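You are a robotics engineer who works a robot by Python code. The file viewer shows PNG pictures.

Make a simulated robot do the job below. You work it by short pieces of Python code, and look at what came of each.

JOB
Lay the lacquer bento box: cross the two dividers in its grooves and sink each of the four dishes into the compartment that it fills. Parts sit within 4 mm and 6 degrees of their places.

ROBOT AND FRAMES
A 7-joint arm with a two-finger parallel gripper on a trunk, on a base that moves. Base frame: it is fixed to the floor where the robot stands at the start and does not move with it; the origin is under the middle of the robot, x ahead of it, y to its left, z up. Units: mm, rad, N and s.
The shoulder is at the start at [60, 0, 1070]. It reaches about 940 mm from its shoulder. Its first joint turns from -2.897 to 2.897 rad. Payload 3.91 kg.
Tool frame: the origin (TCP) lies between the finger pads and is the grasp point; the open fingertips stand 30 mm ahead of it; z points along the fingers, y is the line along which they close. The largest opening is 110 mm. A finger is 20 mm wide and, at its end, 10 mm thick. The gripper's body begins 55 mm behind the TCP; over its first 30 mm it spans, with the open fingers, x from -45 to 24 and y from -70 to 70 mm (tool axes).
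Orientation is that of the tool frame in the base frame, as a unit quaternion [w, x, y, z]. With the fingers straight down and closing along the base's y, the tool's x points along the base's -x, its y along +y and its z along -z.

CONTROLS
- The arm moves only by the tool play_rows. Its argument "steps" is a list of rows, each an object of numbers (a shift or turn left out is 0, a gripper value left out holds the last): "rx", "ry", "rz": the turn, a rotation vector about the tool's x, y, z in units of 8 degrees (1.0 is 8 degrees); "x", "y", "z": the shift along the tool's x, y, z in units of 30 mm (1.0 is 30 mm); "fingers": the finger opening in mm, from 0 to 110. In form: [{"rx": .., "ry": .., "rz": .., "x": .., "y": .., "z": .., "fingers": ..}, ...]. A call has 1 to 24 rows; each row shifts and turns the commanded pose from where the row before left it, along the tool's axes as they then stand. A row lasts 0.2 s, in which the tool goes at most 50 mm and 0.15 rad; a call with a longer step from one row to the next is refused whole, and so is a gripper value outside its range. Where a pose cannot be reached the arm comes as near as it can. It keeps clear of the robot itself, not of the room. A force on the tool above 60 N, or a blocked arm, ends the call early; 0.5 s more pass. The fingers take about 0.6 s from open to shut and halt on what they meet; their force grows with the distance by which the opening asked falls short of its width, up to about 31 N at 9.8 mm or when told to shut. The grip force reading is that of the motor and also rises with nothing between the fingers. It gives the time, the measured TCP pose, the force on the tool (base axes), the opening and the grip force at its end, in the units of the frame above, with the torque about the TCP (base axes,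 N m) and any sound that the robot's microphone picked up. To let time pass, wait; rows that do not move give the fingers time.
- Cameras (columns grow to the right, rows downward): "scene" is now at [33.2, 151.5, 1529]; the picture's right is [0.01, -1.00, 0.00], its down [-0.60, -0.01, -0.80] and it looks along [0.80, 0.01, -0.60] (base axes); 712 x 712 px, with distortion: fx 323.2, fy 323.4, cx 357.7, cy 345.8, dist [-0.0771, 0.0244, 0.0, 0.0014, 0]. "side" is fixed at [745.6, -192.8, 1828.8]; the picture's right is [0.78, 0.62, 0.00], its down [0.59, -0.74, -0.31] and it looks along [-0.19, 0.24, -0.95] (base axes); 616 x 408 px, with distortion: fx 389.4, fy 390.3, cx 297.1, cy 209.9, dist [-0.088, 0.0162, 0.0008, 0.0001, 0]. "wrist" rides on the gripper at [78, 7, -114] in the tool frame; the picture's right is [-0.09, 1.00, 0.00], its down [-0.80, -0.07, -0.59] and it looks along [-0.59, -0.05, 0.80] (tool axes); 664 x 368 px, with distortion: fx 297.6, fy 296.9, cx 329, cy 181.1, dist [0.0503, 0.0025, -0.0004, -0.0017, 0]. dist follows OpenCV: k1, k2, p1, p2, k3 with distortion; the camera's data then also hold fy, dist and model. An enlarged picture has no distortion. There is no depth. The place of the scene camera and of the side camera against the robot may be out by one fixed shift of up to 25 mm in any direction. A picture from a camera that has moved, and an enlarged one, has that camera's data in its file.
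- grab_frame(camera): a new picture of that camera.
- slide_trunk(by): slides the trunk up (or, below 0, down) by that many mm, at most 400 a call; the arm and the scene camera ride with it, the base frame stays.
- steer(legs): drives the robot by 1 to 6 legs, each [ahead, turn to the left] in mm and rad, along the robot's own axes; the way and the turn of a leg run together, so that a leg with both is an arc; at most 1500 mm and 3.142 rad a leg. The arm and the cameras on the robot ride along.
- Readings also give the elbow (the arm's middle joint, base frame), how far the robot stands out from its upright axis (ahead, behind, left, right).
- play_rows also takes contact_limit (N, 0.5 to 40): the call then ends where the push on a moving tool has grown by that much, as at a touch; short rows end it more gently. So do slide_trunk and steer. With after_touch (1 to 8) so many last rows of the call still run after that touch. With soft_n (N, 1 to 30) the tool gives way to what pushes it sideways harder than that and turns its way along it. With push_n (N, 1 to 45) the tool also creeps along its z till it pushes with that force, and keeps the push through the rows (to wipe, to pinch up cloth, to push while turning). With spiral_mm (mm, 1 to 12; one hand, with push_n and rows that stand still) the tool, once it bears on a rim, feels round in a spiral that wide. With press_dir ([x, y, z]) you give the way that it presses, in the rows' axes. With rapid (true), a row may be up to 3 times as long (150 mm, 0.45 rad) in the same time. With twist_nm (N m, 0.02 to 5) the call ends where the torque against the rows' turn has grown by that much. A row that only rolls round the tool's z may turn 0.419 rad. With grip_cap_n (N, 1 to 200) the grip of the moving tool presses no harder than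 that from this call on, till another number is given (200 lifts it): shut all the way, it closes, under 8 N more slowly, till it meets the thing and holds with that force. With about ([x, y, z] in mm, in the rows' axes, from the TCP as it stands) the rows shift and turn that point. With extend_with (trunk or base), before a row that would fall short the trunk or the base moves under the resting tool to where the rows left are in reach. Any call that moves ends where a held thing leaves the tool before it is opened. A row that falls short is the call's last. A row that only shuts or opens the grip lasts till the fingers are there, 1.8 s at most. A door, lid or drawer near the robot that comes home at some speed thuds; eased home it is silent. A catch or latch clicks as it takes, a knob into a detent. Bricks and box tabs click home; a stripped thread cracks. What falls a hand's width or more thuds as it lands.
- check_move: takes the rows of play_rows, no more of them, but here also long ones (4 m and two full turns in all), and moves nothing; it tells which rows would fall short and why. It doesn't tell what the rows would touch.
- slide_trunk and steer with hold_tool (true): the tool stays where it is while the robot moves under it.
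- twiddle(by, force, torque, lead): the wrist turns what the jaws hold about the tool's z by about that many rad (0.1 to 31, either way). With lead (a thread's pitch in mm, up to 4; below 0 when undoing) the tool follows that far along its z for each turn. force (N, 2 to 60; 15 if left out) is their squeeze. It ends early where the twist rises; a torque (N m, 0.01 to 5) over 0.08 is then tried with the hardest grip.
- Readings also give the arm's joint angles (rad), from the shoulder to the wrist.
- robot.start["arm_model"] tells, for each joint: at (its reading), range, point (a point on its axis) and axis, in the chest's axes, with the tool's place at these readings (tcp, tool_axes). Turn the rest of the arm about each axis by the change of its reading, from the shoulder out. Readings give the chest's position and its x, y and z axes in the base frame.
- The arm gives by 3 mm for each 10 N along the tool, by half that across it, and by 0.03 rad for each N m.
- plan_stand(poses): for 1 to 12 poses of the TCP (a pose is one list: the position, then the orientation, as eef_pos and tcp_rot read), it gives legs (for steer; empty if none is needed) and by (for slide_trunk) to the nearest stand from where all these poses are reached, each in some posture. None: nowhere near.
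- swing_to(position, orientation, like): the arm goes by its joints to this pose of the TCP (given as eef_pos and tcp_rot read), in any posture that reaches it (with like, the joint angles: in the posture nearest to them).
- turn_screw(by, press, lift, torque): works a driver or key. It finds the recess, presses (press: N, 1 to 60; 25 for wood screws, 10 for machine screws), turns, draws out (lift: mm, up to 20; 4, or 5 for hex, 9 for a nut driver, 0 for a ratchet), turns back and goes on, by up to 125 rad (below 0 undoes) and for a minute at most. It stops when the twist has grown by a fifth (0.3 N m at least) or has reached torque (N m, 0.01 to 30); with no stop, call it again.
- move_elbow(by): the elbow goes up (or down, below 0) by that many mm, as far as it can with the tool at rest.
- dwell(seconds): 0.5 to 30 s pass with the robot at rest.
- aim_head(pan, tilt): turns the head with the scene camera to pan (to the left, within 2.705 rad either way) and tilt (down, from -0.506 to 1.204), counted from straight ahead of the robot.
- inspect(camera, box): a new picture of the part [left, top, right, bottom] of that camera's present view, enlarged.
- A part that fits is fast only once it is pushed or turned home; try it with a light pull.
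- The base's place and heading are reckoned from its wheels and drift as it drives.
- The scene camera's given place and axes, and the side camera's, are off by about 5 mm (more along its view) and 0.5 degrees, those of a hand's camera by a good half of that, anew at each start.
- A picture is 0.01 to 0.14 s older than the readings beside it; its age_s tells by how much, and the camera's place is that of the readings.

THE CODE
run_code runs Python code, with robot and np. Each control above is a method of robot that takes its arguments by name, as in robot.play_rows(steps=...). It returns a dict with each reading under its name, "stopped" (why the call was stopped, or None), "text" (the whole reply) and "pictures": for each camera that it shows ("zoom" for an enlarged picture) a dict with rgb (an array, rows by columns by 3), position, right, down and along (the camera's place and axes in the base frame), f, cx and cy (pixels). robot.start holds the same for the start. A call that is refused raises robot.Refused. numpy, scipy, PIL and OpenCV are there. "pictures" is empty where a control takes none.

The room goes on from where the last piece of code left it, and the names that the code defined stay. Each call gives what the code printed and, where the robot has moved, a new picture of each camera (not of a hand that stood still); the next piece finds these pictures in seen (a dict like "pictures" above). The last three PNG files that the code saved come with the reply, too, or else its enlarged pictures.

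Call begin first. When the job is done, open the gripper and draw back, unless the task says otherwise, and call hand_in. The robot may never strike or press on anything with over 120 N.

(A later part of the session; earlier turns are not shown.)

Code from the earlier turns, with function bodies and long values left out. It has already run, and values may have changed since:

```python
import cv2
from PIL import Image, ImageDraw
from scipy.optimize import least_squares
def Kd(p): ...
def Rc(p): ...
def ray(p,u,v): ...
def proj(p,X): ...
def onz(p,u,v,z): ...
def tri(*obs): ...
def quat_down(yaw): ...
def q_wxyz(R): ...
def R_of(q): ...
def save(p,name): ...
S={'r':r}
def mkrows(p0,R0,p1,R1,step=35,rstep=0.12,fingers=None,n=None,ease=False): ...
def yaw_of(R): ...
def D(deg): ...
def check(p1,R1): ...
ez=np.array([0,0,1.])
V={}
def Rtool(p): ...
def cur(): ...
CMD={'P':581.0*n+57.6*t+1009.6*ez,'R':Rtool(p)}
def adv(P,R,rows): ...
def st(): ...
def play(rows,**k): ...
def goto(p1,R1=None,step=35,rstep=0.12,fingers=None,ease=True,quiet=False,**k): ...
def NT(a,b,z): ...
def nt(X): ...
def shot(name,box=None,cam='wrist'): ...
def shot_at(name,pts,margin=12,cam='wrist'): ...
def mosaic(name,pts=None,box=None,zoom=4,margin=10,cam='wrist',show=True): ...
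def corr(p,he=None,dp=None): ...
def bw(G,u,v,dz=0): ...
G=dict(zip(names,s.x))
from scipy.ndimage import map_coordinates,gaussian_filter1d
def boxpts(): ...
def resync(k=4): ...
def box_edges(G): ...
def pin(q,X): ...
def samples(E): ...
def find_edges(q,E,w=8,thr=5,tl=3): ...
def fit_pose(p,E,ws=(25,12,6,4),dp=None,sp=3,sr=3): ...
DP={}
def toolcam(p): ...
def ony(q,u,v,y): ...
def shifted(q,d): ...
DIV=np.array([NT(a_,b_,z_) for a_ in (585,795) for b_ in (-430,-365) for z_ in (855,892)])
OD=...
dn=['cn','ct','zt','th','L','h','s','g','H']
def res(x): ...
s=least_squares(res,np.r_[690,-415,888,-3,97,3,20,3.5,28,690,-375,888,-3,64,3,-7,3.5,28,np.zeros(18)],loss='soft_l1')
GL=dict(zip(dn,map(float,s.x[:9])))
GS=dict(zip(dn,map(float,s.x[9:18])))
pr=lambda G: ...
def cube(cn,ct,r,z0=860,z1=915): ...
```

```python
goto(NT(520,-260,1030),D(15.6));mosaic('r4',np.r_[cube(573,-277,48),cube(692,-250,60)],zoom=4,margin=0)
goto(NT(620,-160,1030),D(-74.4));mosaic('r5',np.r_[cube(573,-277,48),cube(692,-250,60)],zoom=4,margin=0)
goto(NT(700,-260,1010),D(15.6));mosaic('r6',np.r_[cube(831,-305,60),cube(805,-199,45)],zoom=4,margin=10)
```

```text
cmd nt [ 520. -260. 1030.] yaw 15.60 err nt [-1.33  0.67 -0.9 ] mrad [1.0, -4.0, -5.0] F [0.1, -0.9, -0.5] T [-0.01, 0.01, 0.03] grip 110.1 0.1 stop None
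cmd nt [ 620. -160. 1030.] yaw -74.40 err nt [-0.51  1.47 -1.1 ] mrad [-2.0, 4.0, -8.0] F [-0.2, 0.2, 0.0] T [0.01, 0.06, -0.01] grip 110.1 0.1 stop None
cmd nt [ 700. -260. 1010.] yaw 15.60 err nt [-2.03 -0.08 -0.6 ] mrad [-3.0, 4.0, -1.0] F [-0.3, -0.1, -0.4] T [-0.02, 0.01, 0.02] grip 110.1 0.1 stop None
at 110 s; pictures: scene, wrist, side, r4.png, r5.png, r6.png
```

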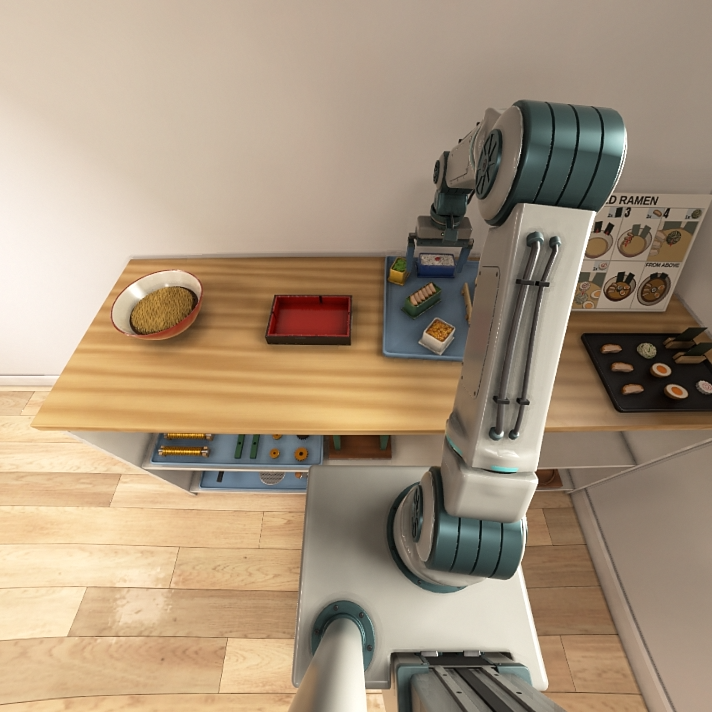

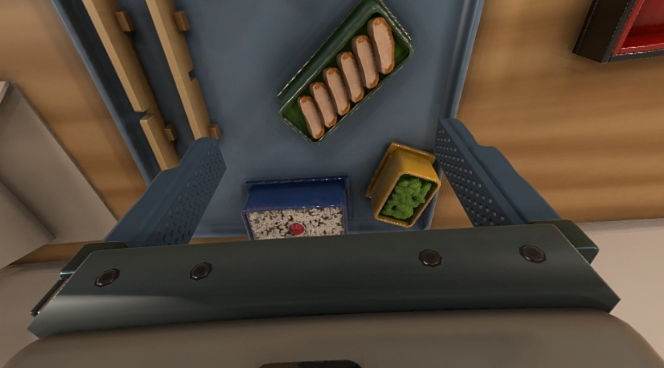

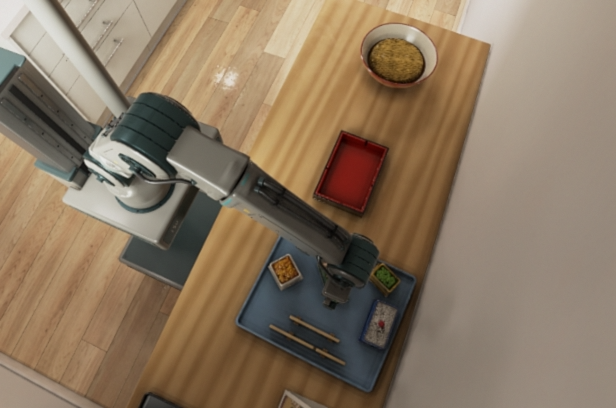

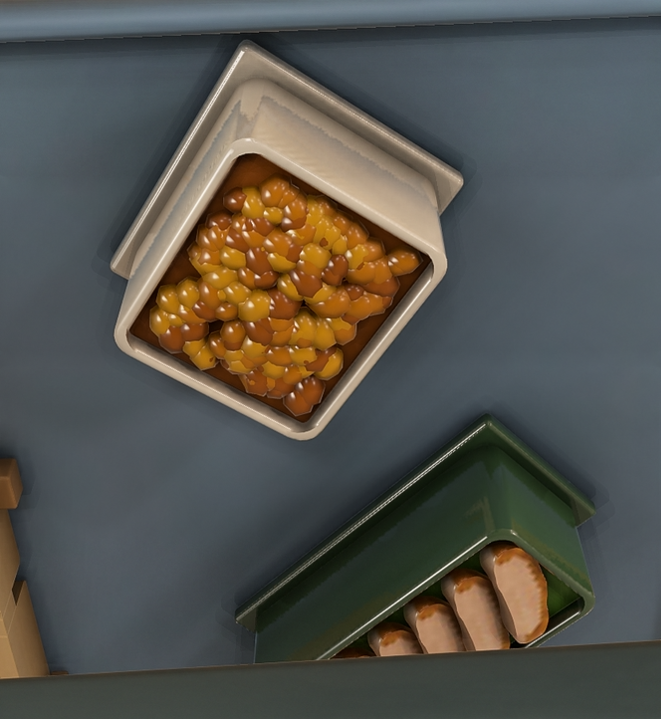

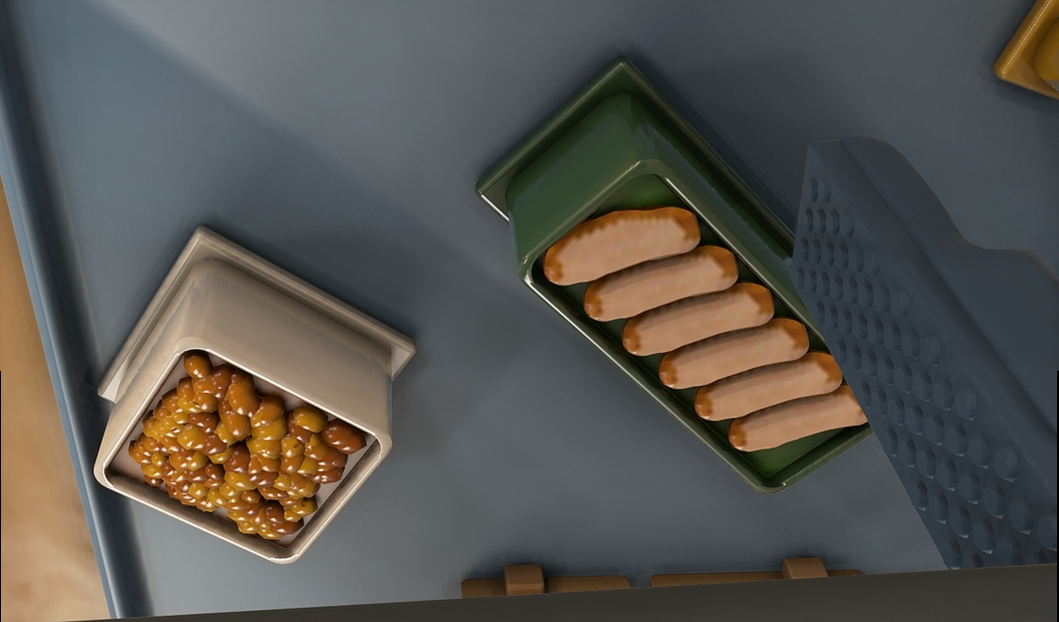

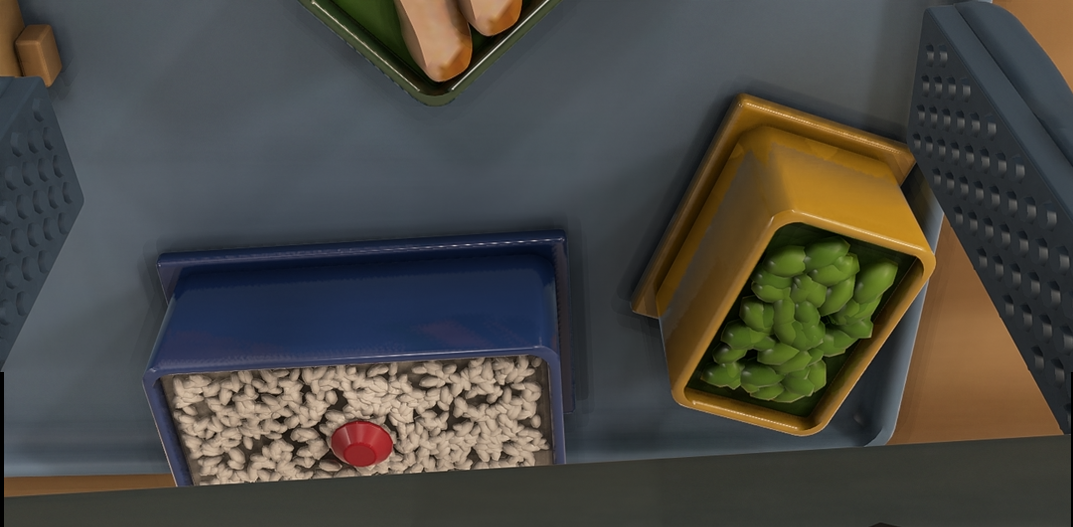

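```python
def init_dish(k,c,z=911):
    P=nt(np.array([onz(corr(V[k]),*uv,z) for uv in c]));ctr=P.mean(0)
    e1=(P[1]-P[0]+P[2]-P[3])/2;e2=(P[2]-P[1]+P[3]-P[0])/2
    if np.linalg.norm(e1)<np.linalg.norm(e2): e1,e2=e2,e1
    th=np.degrees(np.arctan2(e1[1],e1[0]));th=(th+90)%180-90
    L,W=np.linalg.norm(e1)/2,np.linalg.norm(e2)/2
    return dict(cn=ctr[0],ct=ctr[1],zt=z,th=th,BL=L,BW=W,FL=L+4.5,FW=W+4.5,H=47)
DS={'white':init_dish('r4',[(244,138),(450,262),(304,445),(110,340)]),
'green':init_dish('r3',[(525,485),(625,583),(360,792),(262,717)]),
'yellow':init_dish('r2',[(674,124),(823,176),(712,378),(574,335)]),
'rice':init_dish('r2',[(88,306),(473,274),(483,448),(135,473)])}
for k,v in DS.items(): print(k,end=' ');pr(v)
def dish_edges(Gd,cam,m=9):
    E=[];U=bw(Gd,1,0)-bw(Gd,0,0);W=bw(Gd,0,1)-bw(Gd,0,0);C=bw(Gd,0,0)
    for N,Tn,f,b_,fl,bl in((U,W,Gd['FL'],Gd['BL'],Gd['FW'],Gd['BW']),(W,U,Gd['FW'],Gd['BW'],Gd['FL'],Gd['BL'])):
        for s_ in(1,-1):
            d=(cam-C)@(s_*N)
            cf=C+s_*N*f-Gd['H']*ez;ct_=C+s_*N*b_
            E.append((cf-Tn*(fl-4),cf+Tn*(fl-4),s_*N,np.zeros(3),m, d>f))
            E.append((ct_-Tn*(bl-7),ct_+Tn*(bl-7),s_*N,np.zeros(3),m, d<b_))
    return E
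def find_edges2(q,E,w=8,thr=2.5,tl=3):
    act=np.concatenate([[e[5]]*e[4] for e in E]);P,T,Dn,C=samples([e[:5] for e in E])
    uv=pin(q,P);tt=pin(q,P+T*.5)-uv;tt/=np.linalg.norm(tt,axis=1)[:,None];nn=np.c_[-tt[:,1],tt[:,0]]
    sg=np.sign(((pin(q,P+Dn*.5)-uv)*nn).sum(1));nn*=sg[:,None]
    img=q['rgb'].astype(np.float32);H,W=img.shape[:2];out=[];ss=np.arange(-w-3,w+3.01,.5);ls=np.arange(-tl,tl+1)
    for i in np.where(act)[0]:
        xy=uv[i]+ss[:,None,None]*nn[i]+ls[None,:,None]*tt[i]
        if xy[...,0].min()<3 or xy[...,1].min()<3 or xy[...,0].max()>W-4 or xy[...,1].max()>H-4: continue
        col=np.stack([map_coordinates(img[...,c],[xy[...,1],xy[...,0]],order=1).mean(1) for c in range(3)],1)
        ch=col/(col.sum(1,keepdims=True)+30)*250
        gr=np.linalg.norm(gaussian_filter1d(np.c_[ch,col*.25],2.2,order=1,axis=0),axis=1)*2
        gr[:6]=-99;gr[-6:]=-99;j=int(gr.argmax())
        if gr[j]<thr or j<=6 or j>=len(ss)-7: continue
        d=(gr[j-1]-gr[j+1])/(2*(gr[j-1]-2*gr[j]+gr[j+1]))
        out.append((i,uv[i]+(ss[j]+d*.5)*nn[i],nn[i]))
    if not out: return np.zeros(0,int),np.zeros((0,2)),np.zeros((0,2))
    return np.array([o[0] for o in out]),np.array([o[1] for o in out]),np.array([o[2] for o in out])
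kn=['cn','ct','zt','th','BL','BW','FL','FW','H']
VIEWS={'white':['r3','r4','r5'],'green':['r1','r3','r4','r5'],'yellow':['r1','r2','r6'],'rice':['r1','r2','r6']}
RV=['r1','r2','r3','r4','r5','r6']
for k in RV: DP[k]=np.zeros(6)
def Pd(Gd): return samples([e[:5] for e in dish_edges(Gd,np.zeros(3))])[0]
for w in (14,9,5,4):
    M={(d,k):find_edges2(corr(V[k],dp=DP[k]),dish_edges(DS[d],corr(V[k])['position']),w) for d in DS for k in VIEWS[d]}
    def res(x):
        out=[];Q={k:corr(V[k],dp=x[36+6*i:42+6*i]) for i,k in enumerate(RV)}
        for j,d in enumerate(DS):
            Gd=dict(zip(kn,x[9*j:9*j+9]));P=Pd(Gd)
            for k in VIEWS[d]:
                idx,m,nn=M[d,k];r_=((pin(Q[k],P[idx])-m)*nn).sum(1)/max(1,w/4);out.append(np.sign(r_)*np.sqrt(np.log1p(r_**2)))
            out.append([(Gd['zt']-x[2])/.3,(Gd['H']-x[8])/.3])
        out.append((x[36:].reshape(-1,6)/[.8,.8,.8,.7,.7,.7]).ravel())
        return np.concatenate(out)
    s=least_squares(res,np.r_[np.concatenate([[DS[d][a_] for a_ in kn] for d in DS]),np.concatenate([DP[k] for k in RV])],max_nfev=20,x_scale='jac')
    for j,d in enumerate(DS): DS[d]=dict(zip(kn,map(float,s.x[9*j:9*j+9])))
    for i,k in enumerate(RV): DP[k]=s.x[36+6*i:42+6*i]
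for k,v in DS.items(): print(k,end=' ');pr(v)
print(s.x[36:].reshape(-1,6),np.median(abs(s.fun)))
def rect(Gd,a_,b_,dz): return [bw(Gd,u,v,dz) for u,v in((a_,b_),(-a_,b_),(-a_,-b_),(a_,-b_))]
def overlay(q,polys,name,col=(0,255,255)):
    im=np.ascontiguousarray(q['rgb'].copy())
    for P in polys:
        uv=proj(q,np.array(P));cv2.polylines(im,[np.round(uv*16).astype(np.int32)],True,col,1,cv2.LINE_AA,4)
    Image.fromarray(im).save(name)
def dish_polys(Gd): return [rect(Gd,Gd['BL'],Gd['BW'],0),rect(Gd,Gd['FL'],Gd['FW'],-Gd['H'])]
for k in('r1','r5','r2'): overlay(corr(V[k],dp=DP[k]),sum([dish_polys(v) for v in DS.values()],[]),'o_'+k+'.png')
```

```text
white {'cn': 571.68, 'ct': -275.18, 'zt': 911.0, 'th': -38.57, 'BL': 29.06, 'BW': 26.0, 'FL': 33.56, 'FW': 30.5, 'H': 47.0}
green {'cn': 691.62, 'ct': -249.27, 'zt': 911.0, 'th': -49.18, 'BL': 49.21, 'BW': 19.56, 'FL': 53.71, 'FW': 24.06, 'H': 47.0}
yellow {'cn': 804.11, 'ct': -197.27, 'zt': 911.0, 'th': -23.13, 'BL': 29.99, 'BW': 19.96, 'FL': 34.49, 'FW': 24.46, 'H': 47.0}
rice {'cn': 830.7, 'ct': -302.61, 'zt': 911.0, 'th': -89.81, 'BL': 49.65, 'BW': 27.1, 'FL': 54.15, 'FW': 31.6, 'H': 47.0}
white {'cn': 895.05, 'ct': -524.69, 'zt': 906.2, 'th': -37.78, 'BL': -378.5, 'BW': 27.72, 'FL': 439.82, 'FW': 30.07, 'H': 43.98}
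green {'cn': 1565.09, 'ct': -1245.21, 'zt': 906.39, 'th': -48.8, 'BL': -1274.12, 'BW': 19.15, 'FL': 1374.96, 'FW': 21.46, 'H': 43.91}
yellow {'cn': 1198.11, 'ct': -365.71, 'zt': 906.23, 'th': -23.47, 'BL': -395.66, 'BW': 21.43, 'FL': 460.96, 'FW': 23.84, 'H': 43.69}
rice {'cn': 4243.12, 'ct': -462.98, 'zt': 906.18, 'th': -90.25, 'BL': -98.53, 'BW': -3382.42, 'FL': 194.6, 'FW': 3439.03, 'H': 44.03}
[[ 0.18  0.42 -1.53  0.09 -0.1   0.22]
 [ 0.16  0.73  0.45  0.36  0.   -0.23]
 [-0.57 -0.18  1.71  0.08 -0.21 -0.5 ]
 [ 1.04 -0.   -1.66 -0.2   0.13  0.54]
 [ 0.29 -0.17  0.53 -0.04  0.15 -0.15]
 [-1.11 -0.79  0.5  -0.19  0.13  0.07]] 0.26469113886578577
at 110 s; pictures: o_r1.png, o_r5.png, o_r2.png
```

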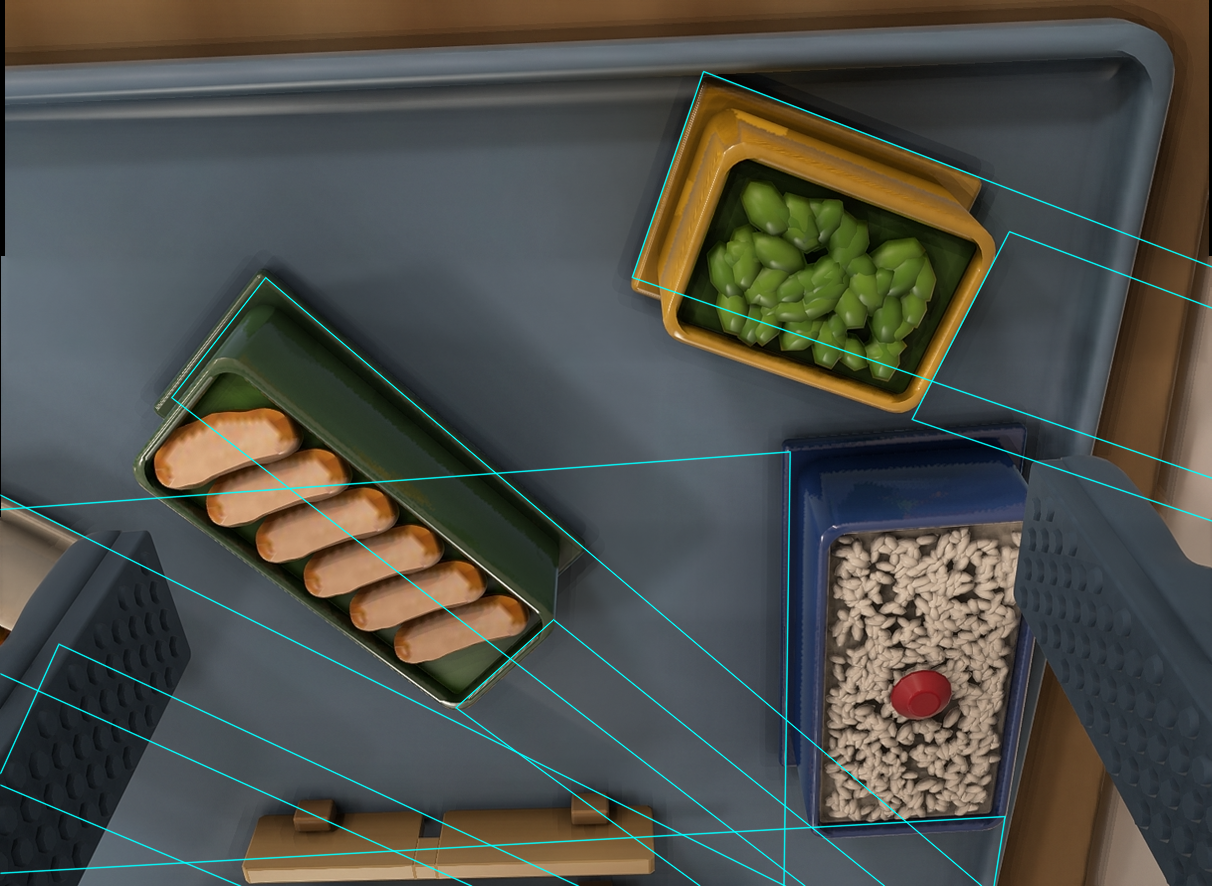

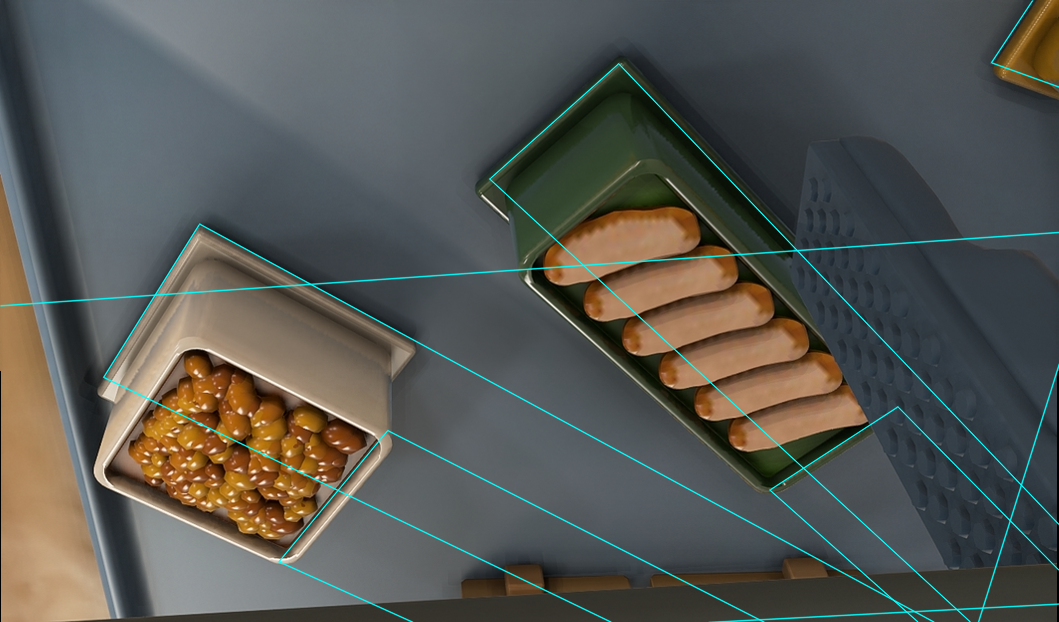

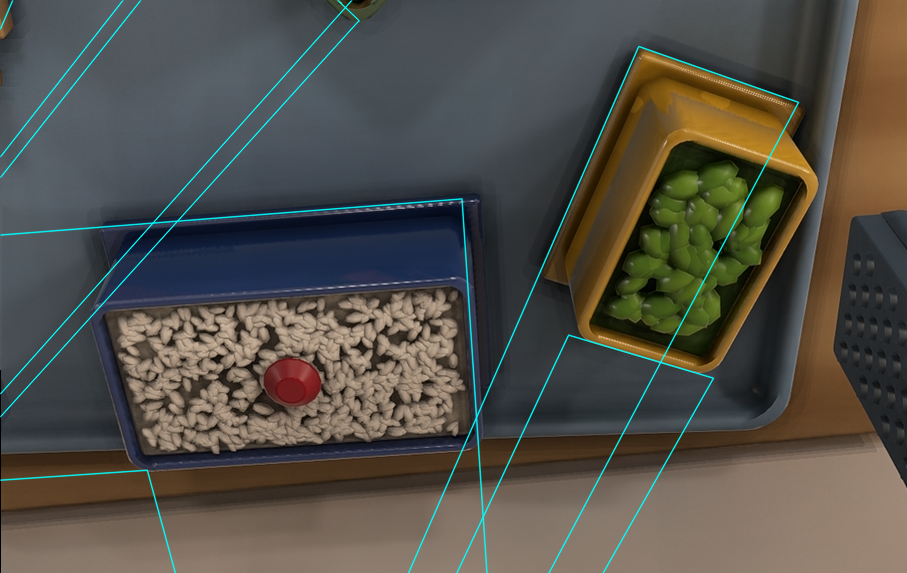

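```python
DS={'white':init_dish('r4',[(244,138),(450,262),(304,445),(110,340)],908),
'green':init_dish('r3',[(525,485),(625,583),(360,792),(262,717)],908),
'yellow':init_dish('r2',[(674,124),(823,176),(712,378),(574,335)],908),
'rice':init_dish('r2',[(88,306),(473,274),(483,448),(135,473)],908)}
for d in DS: DS[d]['H']=45
# foot corners (level 1, about mid-thickness) and virtual rim corners (level 0)
MP={('white','r4'):[(1,245,40),(1,465,181),(1,109,267),(0,244,135),(0,451,261),(0,304,446),(0,109,341)],
('white','r5'):[(1,202,225),(1,417,349),(1,96,393),(0,184,333),(0,398,443),(0,288,569),(0,89,473)],
('white','r3'):[(1,484,111),(1,117,221),(0,470,151),(0,320,386),(0,113,251)],
('green','r1'):[(1,262,270),(1,586,549),(1,153,411),(0,225,352),(0,128,473),(0,460,715),(0,561,620)],
('green','r3'):[(1,512,401),(1,622,515),(1,251,645),(0,525,484),(0,626,583),(0,360,792),(0,262,717)],
('green','r4'):[(1,489,414),(1,598,511),(1,233,617),(0,503,524),(0,601,603)],
('green','r5'):[(1,624,56),(1,474,189),(0,652,153),(0,514,273),(0,769,498)],
('yellow','r1'):[(1,704,76),(1,982,179),(1,631,290),(0,730,138),(0,1003,239),(0,908,418),(0,658,332)],
('yellow','r2'):[(1,641,48),(1,804,109),(1,542,277),(0,674,124),(0,823,176),(0,712,378),(0,574,335)],
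('yellow','r6'):[(1,743,92),(1,630,310),(0,784,205),(0,941,255),(0,811,441),(0,667,402)],
('rice','r1'):[(1,783,440),(1,1027,422),(1,780,766),(0,817,526),(0,812,838),(0,1003,829)],
('rice','r2'):[(1,100,223),(1,480,194),(1,491,386),(0,88,306),(0,473,274),(0,483,448),(0,135,473)],
('rice','r6'):[(1,156,255),(1,566,230),(1,576,413),(0,140,372),(0,560,346)]}
def dcorn(Gd): return [np.array(rect(Gd,Gd['BL'],Gd['BW'],0)),np.array(rect(Gd,Gd['FL'],Gd['FW'],-Gd['H']+1.5))]
for k in RV: DP[k]=np.zeros(6)
CI={}
for (d,k),o in MP.items():
    c=[pin(corr(V[k]),x) for x in dcorn(DS[d])];CI[d,k]=[int(np.argmin(np.linalg.norm(c[l]-[u,v],axis=1))) for l,u,v in o]
for w in (0,6,4):
    M={(d,k):find_edges2(corr(V[k],dp=DP[k]),dish_edges(DS[d],corr(V[k])['position']),w) for d in DS for k in VIEWS[d]} if w else None
    def res(x):
        out=[];Q={k:corr(V[k],dp=x[36+6*i:42+6*i]) for i,k in enumerate(RV)}
        for j,d in enumerate(DS):
            Gd=dict(zip(kn,x[9*j:9*j+9]));P=Pd(Gd);cc=dcorn(Gd)
            for k in VIEWS[d]:
                if M:
                    idx,m,nn=M[d,k];r_=((pin(Q[k],P[idx])-m)*nn).sum(1)/1.5;out.append(np.sign(r_)*np.sqrt(np.log1p(r_**2)))
                o=MP[d,k];out.append(((pin(Q[k],np.array([cc[e[0]][i] for e,i in zip(o,CI[d,k])]))-np.array([e[1:] for e in o]))/1.5).ravel())
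            out.append([(Gd['zt']-x[2])/.3,(Gd['H']-x[8])/.3])
        out.append((x[36:].reshape(-1,6)/[.8,.8,.8,.7,.7,.7]).ravel())
        return np.concatenate(out)
    s=least_squares(res,np.r_[np.concatenate([[DS[d][a_] for a_ in kn] for d in DS]),np.concatenate([DP[k] for k in RV])],max_nfev=20,x_scale='jac')
    for j,d in enumerate(DS): DS[d]=dict(zip(kn,map(float,s.x[9*j:9*j+9])))
    for i,k in enumerate(RV): DP[k]=s.x[36+6*i:42+6*i]
for k,v in DS.items(): print(k,end=' ');pr(v)
print(s.x[36:].reshape(-1,6),np.median(abs(s.fun)))
for k in('r1','r5','r2'): overlay(corr(V[k],dp=DP[k]),sum([dish_polys(v) for v in DS.values()],[]),'o_'+k+'.png')
q=corr(V['r2'],dp=DP['r2'])
for uv in [(10,511),(440,474),(870,436),(10,525),(440,487),(870,447)]: print(uv,nt(onz(q,*uv,858)))
```

```text
white {'cn': 575.13, 'ct': -275.78, 'zt': 907.62, 'th': -38.1, 'BL': 30.23, 'BW': 27.22, 'FL': 34.77, 'FW': 31.64, 'H': 41.44}
green {'cn': 693.56, 'ct': -249.6, 'zt': 907.45, 'th': -48.85, 'BL': 50.06, 'BW': 19.98, 'FL': 54.57, 'FW': 24.01, 'H': 40.87}
yellow {'cn': 806.1, 'ct': -195.72, 'zt': 907.84, 'th': -23.55, 'BL': 30.4, 'BW': 20.32, 'FL': 34.79, 'FW': 24.75, 'H': 41.58}
rice {'cn': 833.34, 'ct': -302.48, 'zt': 907.46, 'th': -90.22, 'BL': 50.49, 'BW': 27.37, 'FL': 54.64, 'FW': 32.01, 'H': 41.53}
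[[-0.49  1.11 -0.68  0.26 -0.03 -0.78]
 [ 0.06  0.79  0.07  0.22  0.08  0.28]
 [-0.49 -0.64  0.13 -0.35  0.27  0.19]
 [ 0.79 -0.12  1.16  0.15 -0.56 -0.62]
 [ 0.47 -0.46 -0.51 -0.15  0.21  0.5 ]
 [-0.33 -0.68 -0.16 -0.09  0.19  0.21]] 0.44481467469972813
(10, 511) [ 908.9  -417.93  858.  ]
(440, 474) [ 905.82 -267.37  858.  ]
(870, 436) [ 902.48 -123.77  858.  ]
(10, 525) [ 915.07 -419.76  858.  ]
(440, 487) [ 911.39 -267.79  858.  ]
(870, 447) [ 907.04 -123.16  858.  ]
at 110 s; pictures: o_r1.png, o_r5.png, o_r2.png
```

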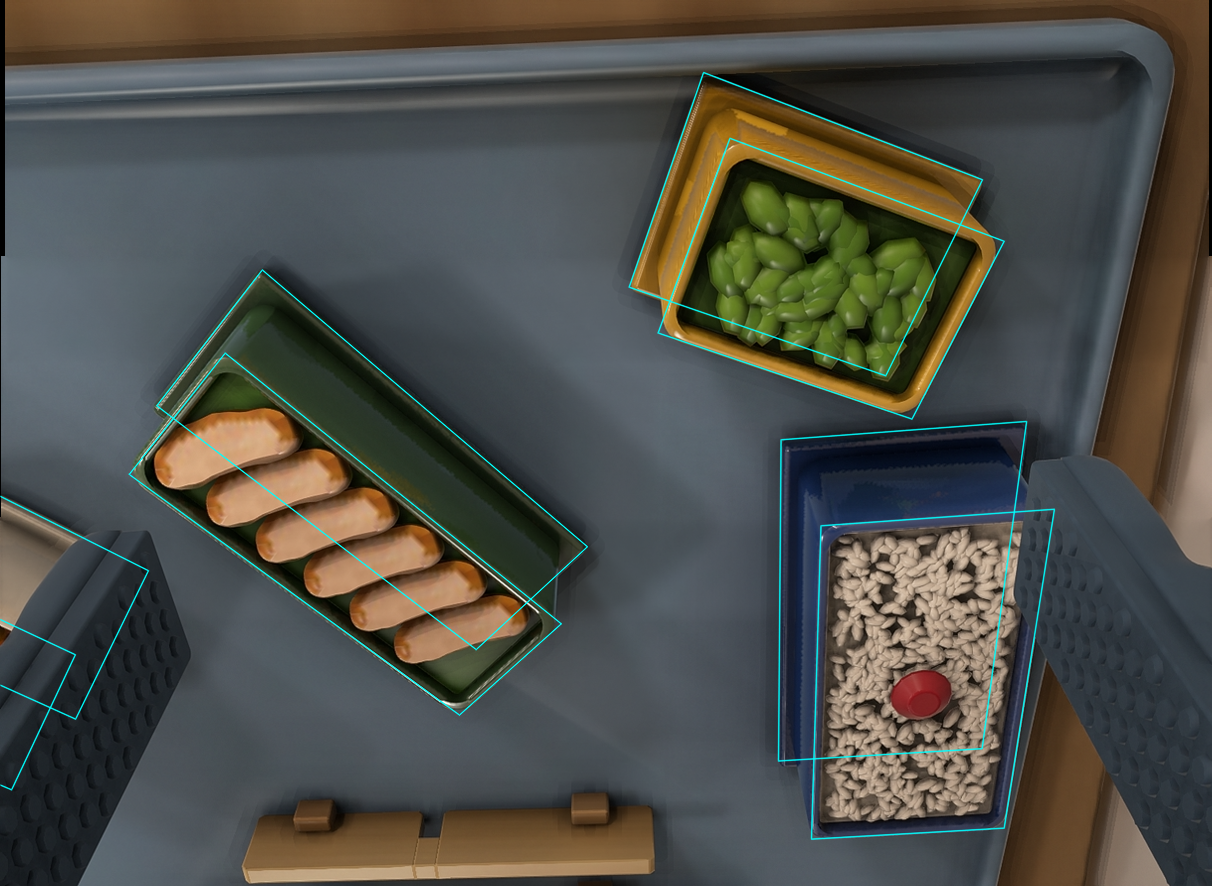

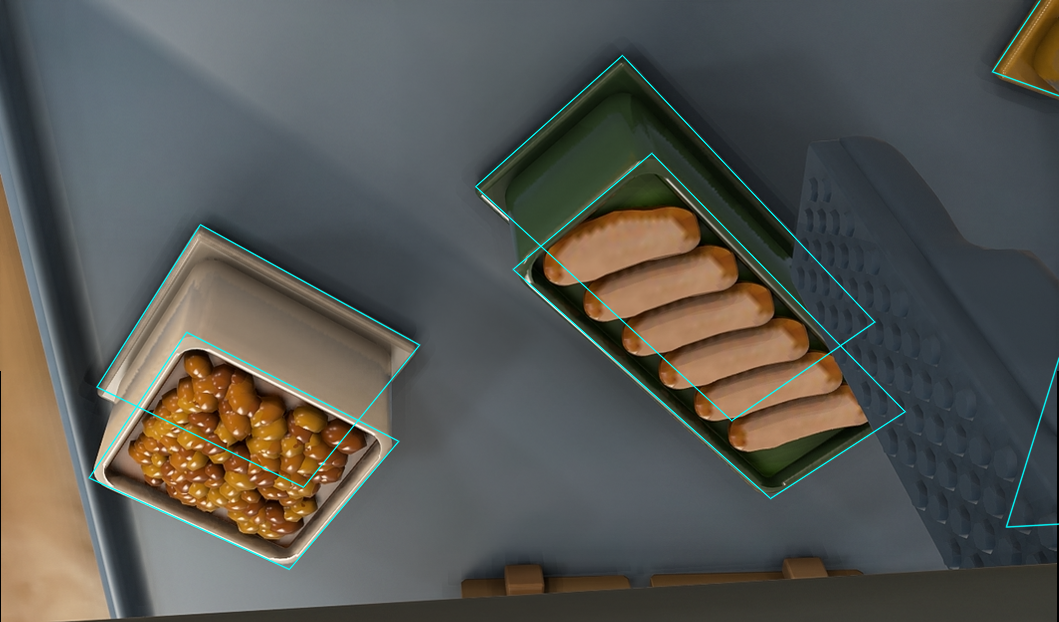

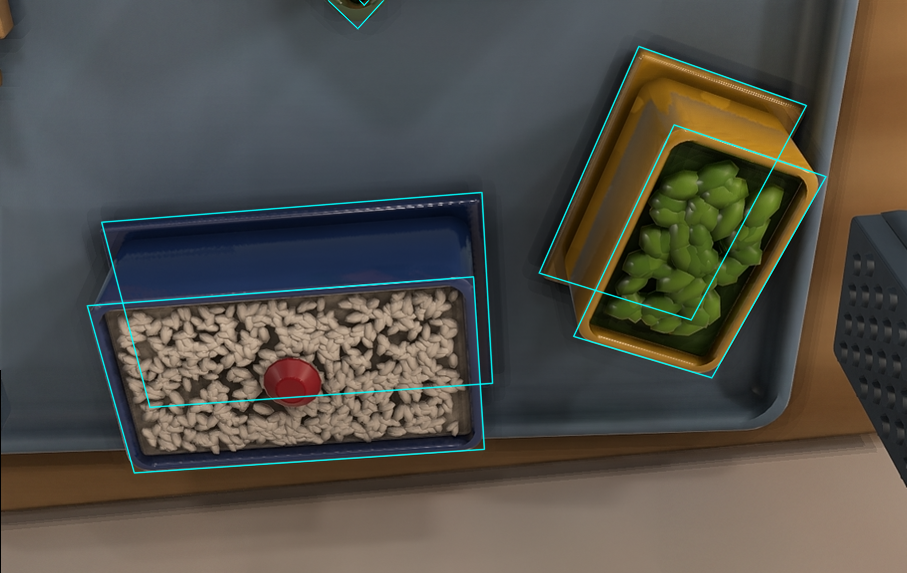

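```python
def onplane(q,u,v,P0,N):
    o,w=ray(q,u,v);return o+w*((P0-o)@N)/(w@N)
def tobox(X):
    d=nt(X)-np.array([G['cn'],G['ct'],G['zt']]);th=np.radians(G['th']);c,s_=np.cos(th),np.sin(th)
    return np.stack([c*d[...,0]+s_*d[...,1],-s_*d[...,0]+c*d[...,1],d[...,2]],-1)
U=bw(G,1,0)-bw(G,0,0);Wv=bw(G,0,1)-bw(G,0,0)
G['ai']=G['a']-4;G['bi']=G['b']-4
q=corr(V['b11'],dp=DP['b11'])
print('groove bottom',tobox(onplane(q,489,527,bw(G,G['a'],0),U)),tobox(onplane(q,489,527,bw(G,G['ai'],0),U)))
print('floor line',tobox(onplane(q,853,498,bw(G,G['ai'],0),U)),tobox(onplane(q,259,536,bw(G,G['ai'],0),U)))
print('outer bottom',tobox(onplane(q,530,86,bw(G,-G['A'],0),U)),tobox(onplane(q,965,46,bw(G,-G['A'],0),U)))
goto(bw(G,-66,30,130),D(16),fingers=0)
goto(bw(G,-66,30,38),D(16),step=20)
def probe(dz=1.0,nmax=20,fmax=2.5,quiet=False):
    for i in range(nmax):
        r=play([dict(z=dz/30),dict(z=0),dict(z=0),dict(z=0)])
        if not quiet: print(round(CMD['P'][2],1),r['eef_pos'][2],r['force'],r['torque'])
        if r['force'][2]>fmax or r['stopped']: return True
    return False
probe()
goto(CMD['P']+30*ez,step=10)
```

```text
groove bottom [ 65.75 -20.28 -27.62] [ 61.75 -19.88 -23.27]
floor line [ 61.75  94.64 -24.92] [ 61.75 -95.24 -26.64]
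outer bottom [-70.68   2.69 -31.04] [-70.68 102.63 -29.61]
cmd nt [ 563.87   70.28 1020.02] yaw 16.00 err nt [-0.15 -0.92 -1.52] mrad [-3.0, 4.0, -10.0] F [-0.3, -0.4, -0.9] T [0.01, 0.01, 0.03] grip 0.0 24.6 stop None
cmd nt [563.87  70.28 928.02] yaw 16.00 err nt [ 0.07 -0.15 -2.22] mrad [-3.0, 4.0, -10.0] F [0.5, 0.5, 0.3] T [-0.01, 0.01, 0.02] grip 0.0 23.9 stop None
927.0 924.9 [-0.2, -1.0, -0.4] [0.0, 0.0, 0.04]
926.0 923.9 [0.4, -0.8, 0.0] [0.0, 0.0, 0.01]
925.0 922.3 [0.4, 0.5, 0.2] [0.01, -0.03, 0.0]
924.0 922.3 [0.1, 1.4, 0.2] [0.0, 0.06, -0.02]
923.0 921.5 [-0.1, 0.0, 0.5] [0.0, 0.0, 0.0]
922.0 921.3 [-0.7, 1.3, -0.3] [-0.02, 0.0, -0.02]
921.0 921.2 [0.5, 0.7, -0.2] [0.03, 0.01, 0.01]
920.0 920.5 [-0.4, 0.8, -0.5] [0.01, 0.01, -0.02]
919.0 920.1 [0.0, -0.3, 0.6] [-0.01, 0.0, 0.01]
918.0 918.1 [-0.3, 0.0, 0.6] [-0.04, -0.01, 0.0]
917.0 918.2 [-0.6, 0.8, 0.7] [-0.05, 0.02, 0.01]
916.0 917.0 [0.2, -0.3, -0.5] [-0.02, 0.02, 0.02]
915.0 915.8 [0.1, 0.3, -0.4] [0.01, -0.02, 0.01]
914.0 914.5 [1.0, 0.8, 0.2] [-0.02, 0.0, -0.03]
913.0 913.7 [-0.2, 0.7, 1.3] [0.01, -0.03, -0.01]
912.0 913.7 [0.0, 0.5, 1.9] [0.03, 0.0, -0.01]
911.0 913.7 [-0.3, -0.6, 4.6] [-0.02, 0.03, -0.02]
cmd nt [563.87  70.28 941.02] yaw 16.00 err nt [-0.95 -0.07  1.18] mrad [-4.0, 1.0, -10.0] F [0.1, 0.8, -1.0] T [-0.02, 0.01, -0.01] grip 0.0 24.3 stop None
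at 132 s; pictures: scene, wrist, side
```

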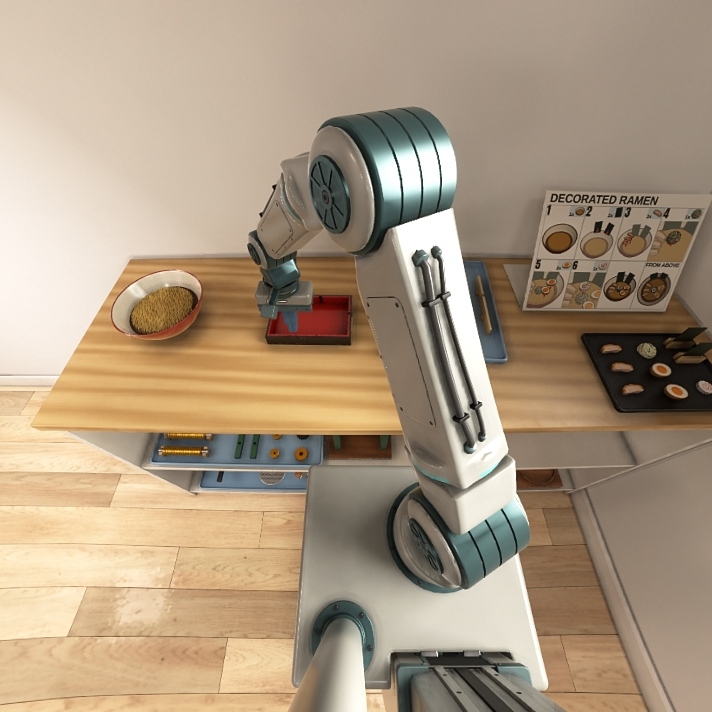

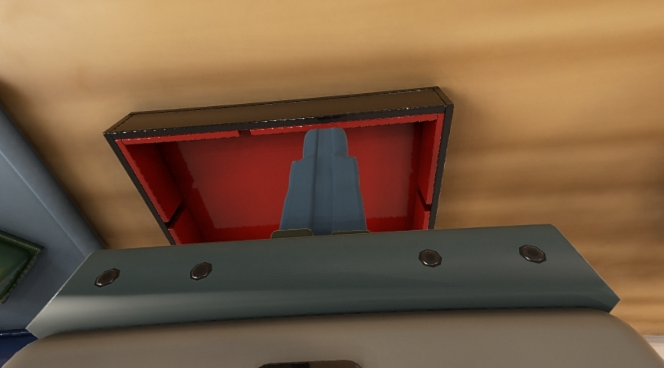

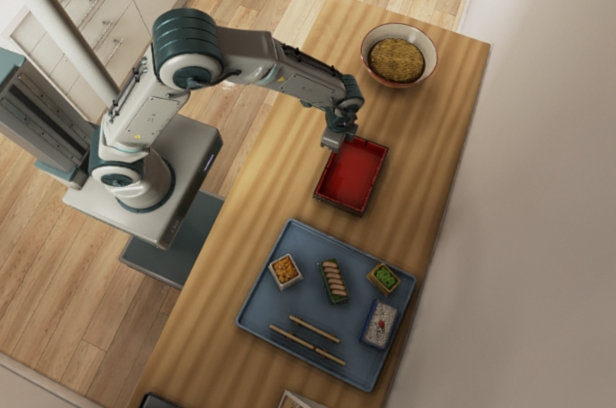

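```python
TIP=23.7
goto(NT(564,70,1010),step=25,quiet=True)
goto(NT(GL['cn'],GL['ct'],1010),D(15.6+GL['th']),fingers=26)
goto(NT(GL['cn'],GL['ct'],935),step=15)
mosaic('g1',box=[250,0,410,240],zoom=4)
print(S['r']['joint angles'])
```

```text
cmd nt [ 692.75 -413.54 1010.  ] yaw 12.70 err nt [-1.83 -1.56 -0.9 ] mrad [-2.0, 4.0, -3.0] F [-0.1, 0.9, 0.5] T [0.0, 0.02, 0.0] grip 26.1 0.0 stop None
cmd nt [ 692.75 -413.54  935.  ] yaw 12.70 err nt [-2.5  0.5 -1.7] mrad [-2.0, 4.0, -3.0] F [-1.1, 1.0, -0.6] T [0.01, 0.0, -0.03] grip 26.1 0.0 stop None
[0.351, 0.728, -0.014, 1.52, 0.007, 0.899, -0.302]
at 140 s; pictures: scene, wrist, side, g1.png
```

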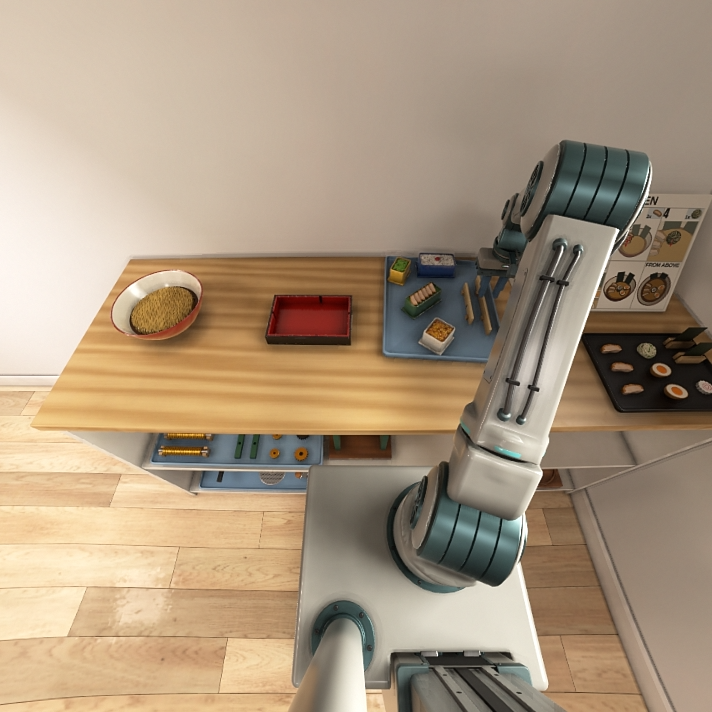

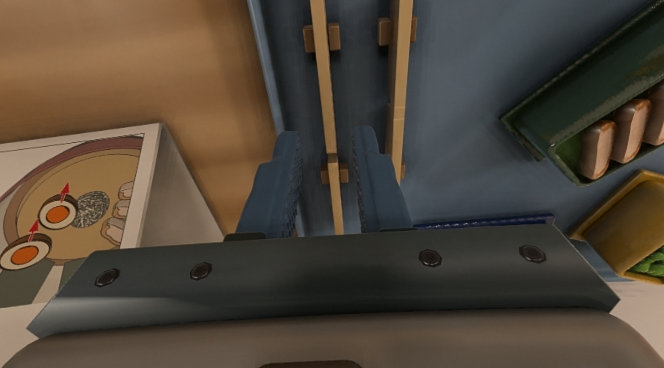

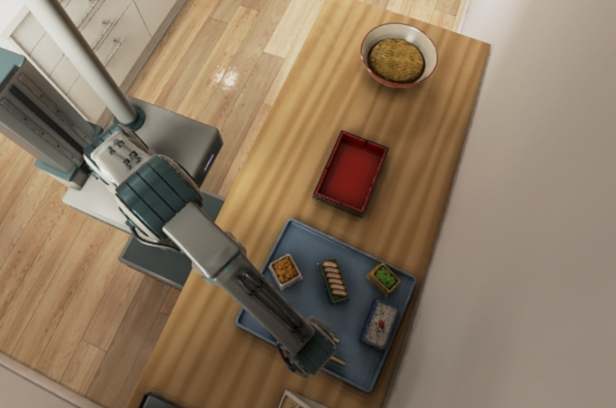

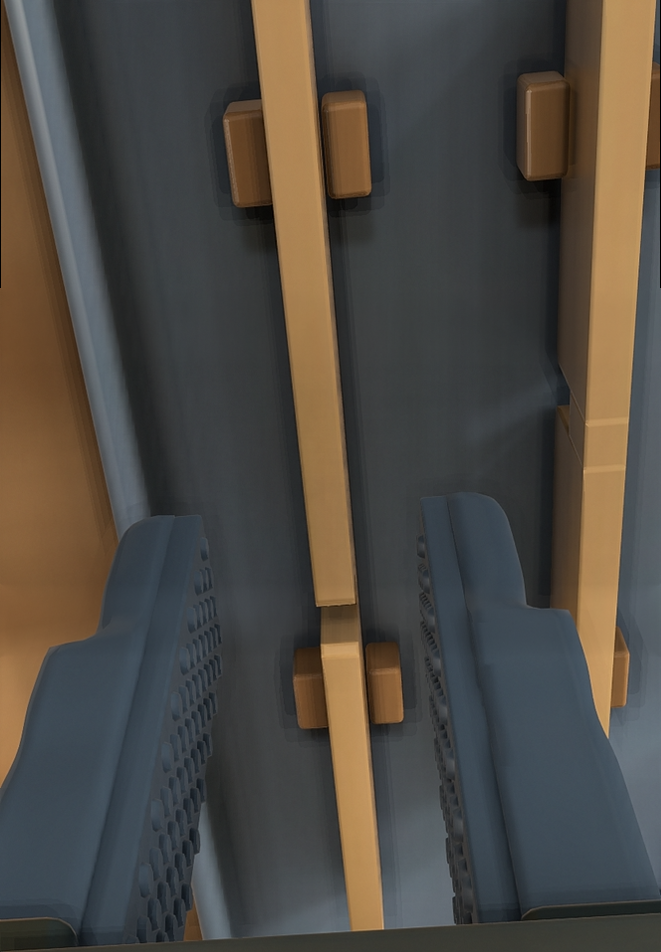

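```python
def div_edges(Gd,cam,smin=-200,smax=200,top_notch=True):
    E=[];U=bw(Gd,1,0)-bw(Gd,0,0);W=bw(Gd,0,1)-bw(Gd,0,0);C=bw(Gd,0,0);L,h,s0,g=Gd['L'],3.0,Gd['s'],3.55
    for s_ in(1,-1):
        d=(cam-C)@(s_*W)
        for a_,b_ in((-L+3,s0-g-6),(s0+g+12,L-3)):
            m=int((b_-a_)/4)
            E.append((bw(Gd,a_,s_*h),bw(Gd,b_,s_*h),s_*W,np.zeros(3),m,d<h))
            E.append((bw(Gd,a_,s_*h,-Gd['H']),bw(Gd,b_,s_*h,-Gd['H']),s_*W,np.zeros(3),m,d>h))
        E.append((bw(Gd,s0+s_*g,-1.5),bw(Gd,s0+s_*g,1.5),-s_*U,np.zeros(3),3,True))
    return E
def fit_planar(q,Gd,efn,ws=(16,8,4),keys=('cn','ct','th'),thr=2.5,prior=None):
    Gd=dict(Gd);G0=dict(Gd)
    for w in ws:
        idx,m,nn=find_edges2(q,efn(Gd,q['position']),w,thr)
        def f(x):
            Gq=dict(Gd);Gq.update(zip(keys,x));P=samples([e[:5] for e in efn(Gq,q['position'])])[0]
            return np.r_[((pin(q,P[idx])-m)*nn).sum(1),(x-np.array([G0[k] for k in keys]))/5]
        s=least_squares(f,[Gd[k] for k in keys],loss='cauchy',f_scale=max(1,w/5));Gd.update(zip(keys,map(float,s.x)))
    return Gd,len(idx),float(np.median(abs(s.fun[:len(idx)])))
def intool(p,Gd):
    R=Rtool(p);c=R.inv().apply(bw(Gd,0,0)-p['tcp']);u=R.inv().apply(bw(Gd,1,0)-bw(Gd,0,0))
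    return c,np.degrees(np.arctan2(u[1],-u[0]))
def div_polys(Gd): return [rect(Gd,Gd['L'],3,0),[bw(Gd,Gd['s']+a_,b_) for a_,b_ in((3.55,3),(-3.55,3),(-3.55,-3),(3.55,-3))]]
Gq,c,m=fit_planar(corr(V['g1']),GL,div_edges);pr(Gq);print(c,m,intool(V['g1'],Gq))
q=corr(V['g1']);print(nt(onz(q,336,604,889.9)),nt(onz(q,341,644,889.9)))
overlay(q,div_polys(Gq),'o.png')
```

```text
{'cn': 690.2, 'ct': -413.17, 'zt': 889.9, 'th': -2.79, 'L': 97.7, 'h': 3.14, 's': 19.89, 'g': 3.71, 'H': 24.34}
67 0.0728173687175386 (array([-0.18, -0.  , 43.4 ]), np.float64(0.23196535049405287))
[ 706.5  -413.78  889.9 ] [ 713.79 -413.95  889.9 ]
at 140 s; pictures: o.png
```

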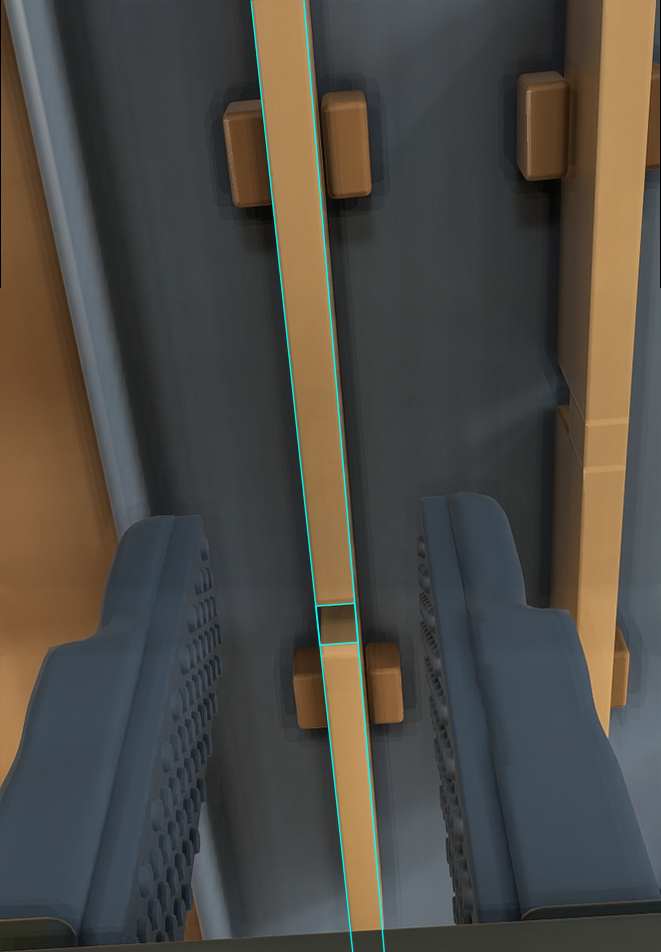

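```python
P=CMD['P'].copy();P[2]=897
goto(P,step=8,contact_limit=6)
p=mosaic('g2',box=[250,0,410,240],zoom=4,show=False)
Gq,c,m=fit_planar(corr(p),Gq,div_edges);print(c,m,intool(p,Gq))
def grip(w,n_=1,**k):
    play([dict(fingers=w)],**k);play([dict(z=0)]*3);st()
grip(12);grip(0)
p=mosaic('g3',box=[250,0,410,240],zoom=4)
Gq,c,m=fit_planar(corr(p),Gq,div_edges);print(c,m,intool(p,Gq))
```

```text
cmd nt [ 692.75 -413.54  897.  ] yaw 12.70 err nt [-2.9  -1.67 -1.  ] mrad [-2.0, 4.0, -3.0] F [-0.6, -0.1, -0.7] T [0.01, -0.02, 0.01] grip 26.1 0.0 stop None
55 0.471669053877787 (array([-1.45,  2.6 ,  6.09]), np.float64(0.2648493132003628))
cmd nt [ 692.75 -413.54  897.  ] yaw 12.70 err nt [-3.09 -1.62 -1.1 ] mrad [-1.0, -6.0, -3.0] F [0.0, -0.1, -0.4] T [-0.01, 0.0, 0.0] grip 12.0 0.0 stop None
cmd nt [ 692.75 -413.54  897.  ] yaw 12.70 err nt [-3.04 -1.43 -1.3 ] mrad [0.0, -4.0, -3.0] F [0.3, 0.5, 0.0] T [0.0, -0.01, 0.04] grip 5.0 31.1 stop None
41 0.47742253607478 (array([-1.65,  1.04,  5.8 ]), np.float64(0.18702900814277842))
at 145 s; pictures: scene, wrist, side, g3.png
```

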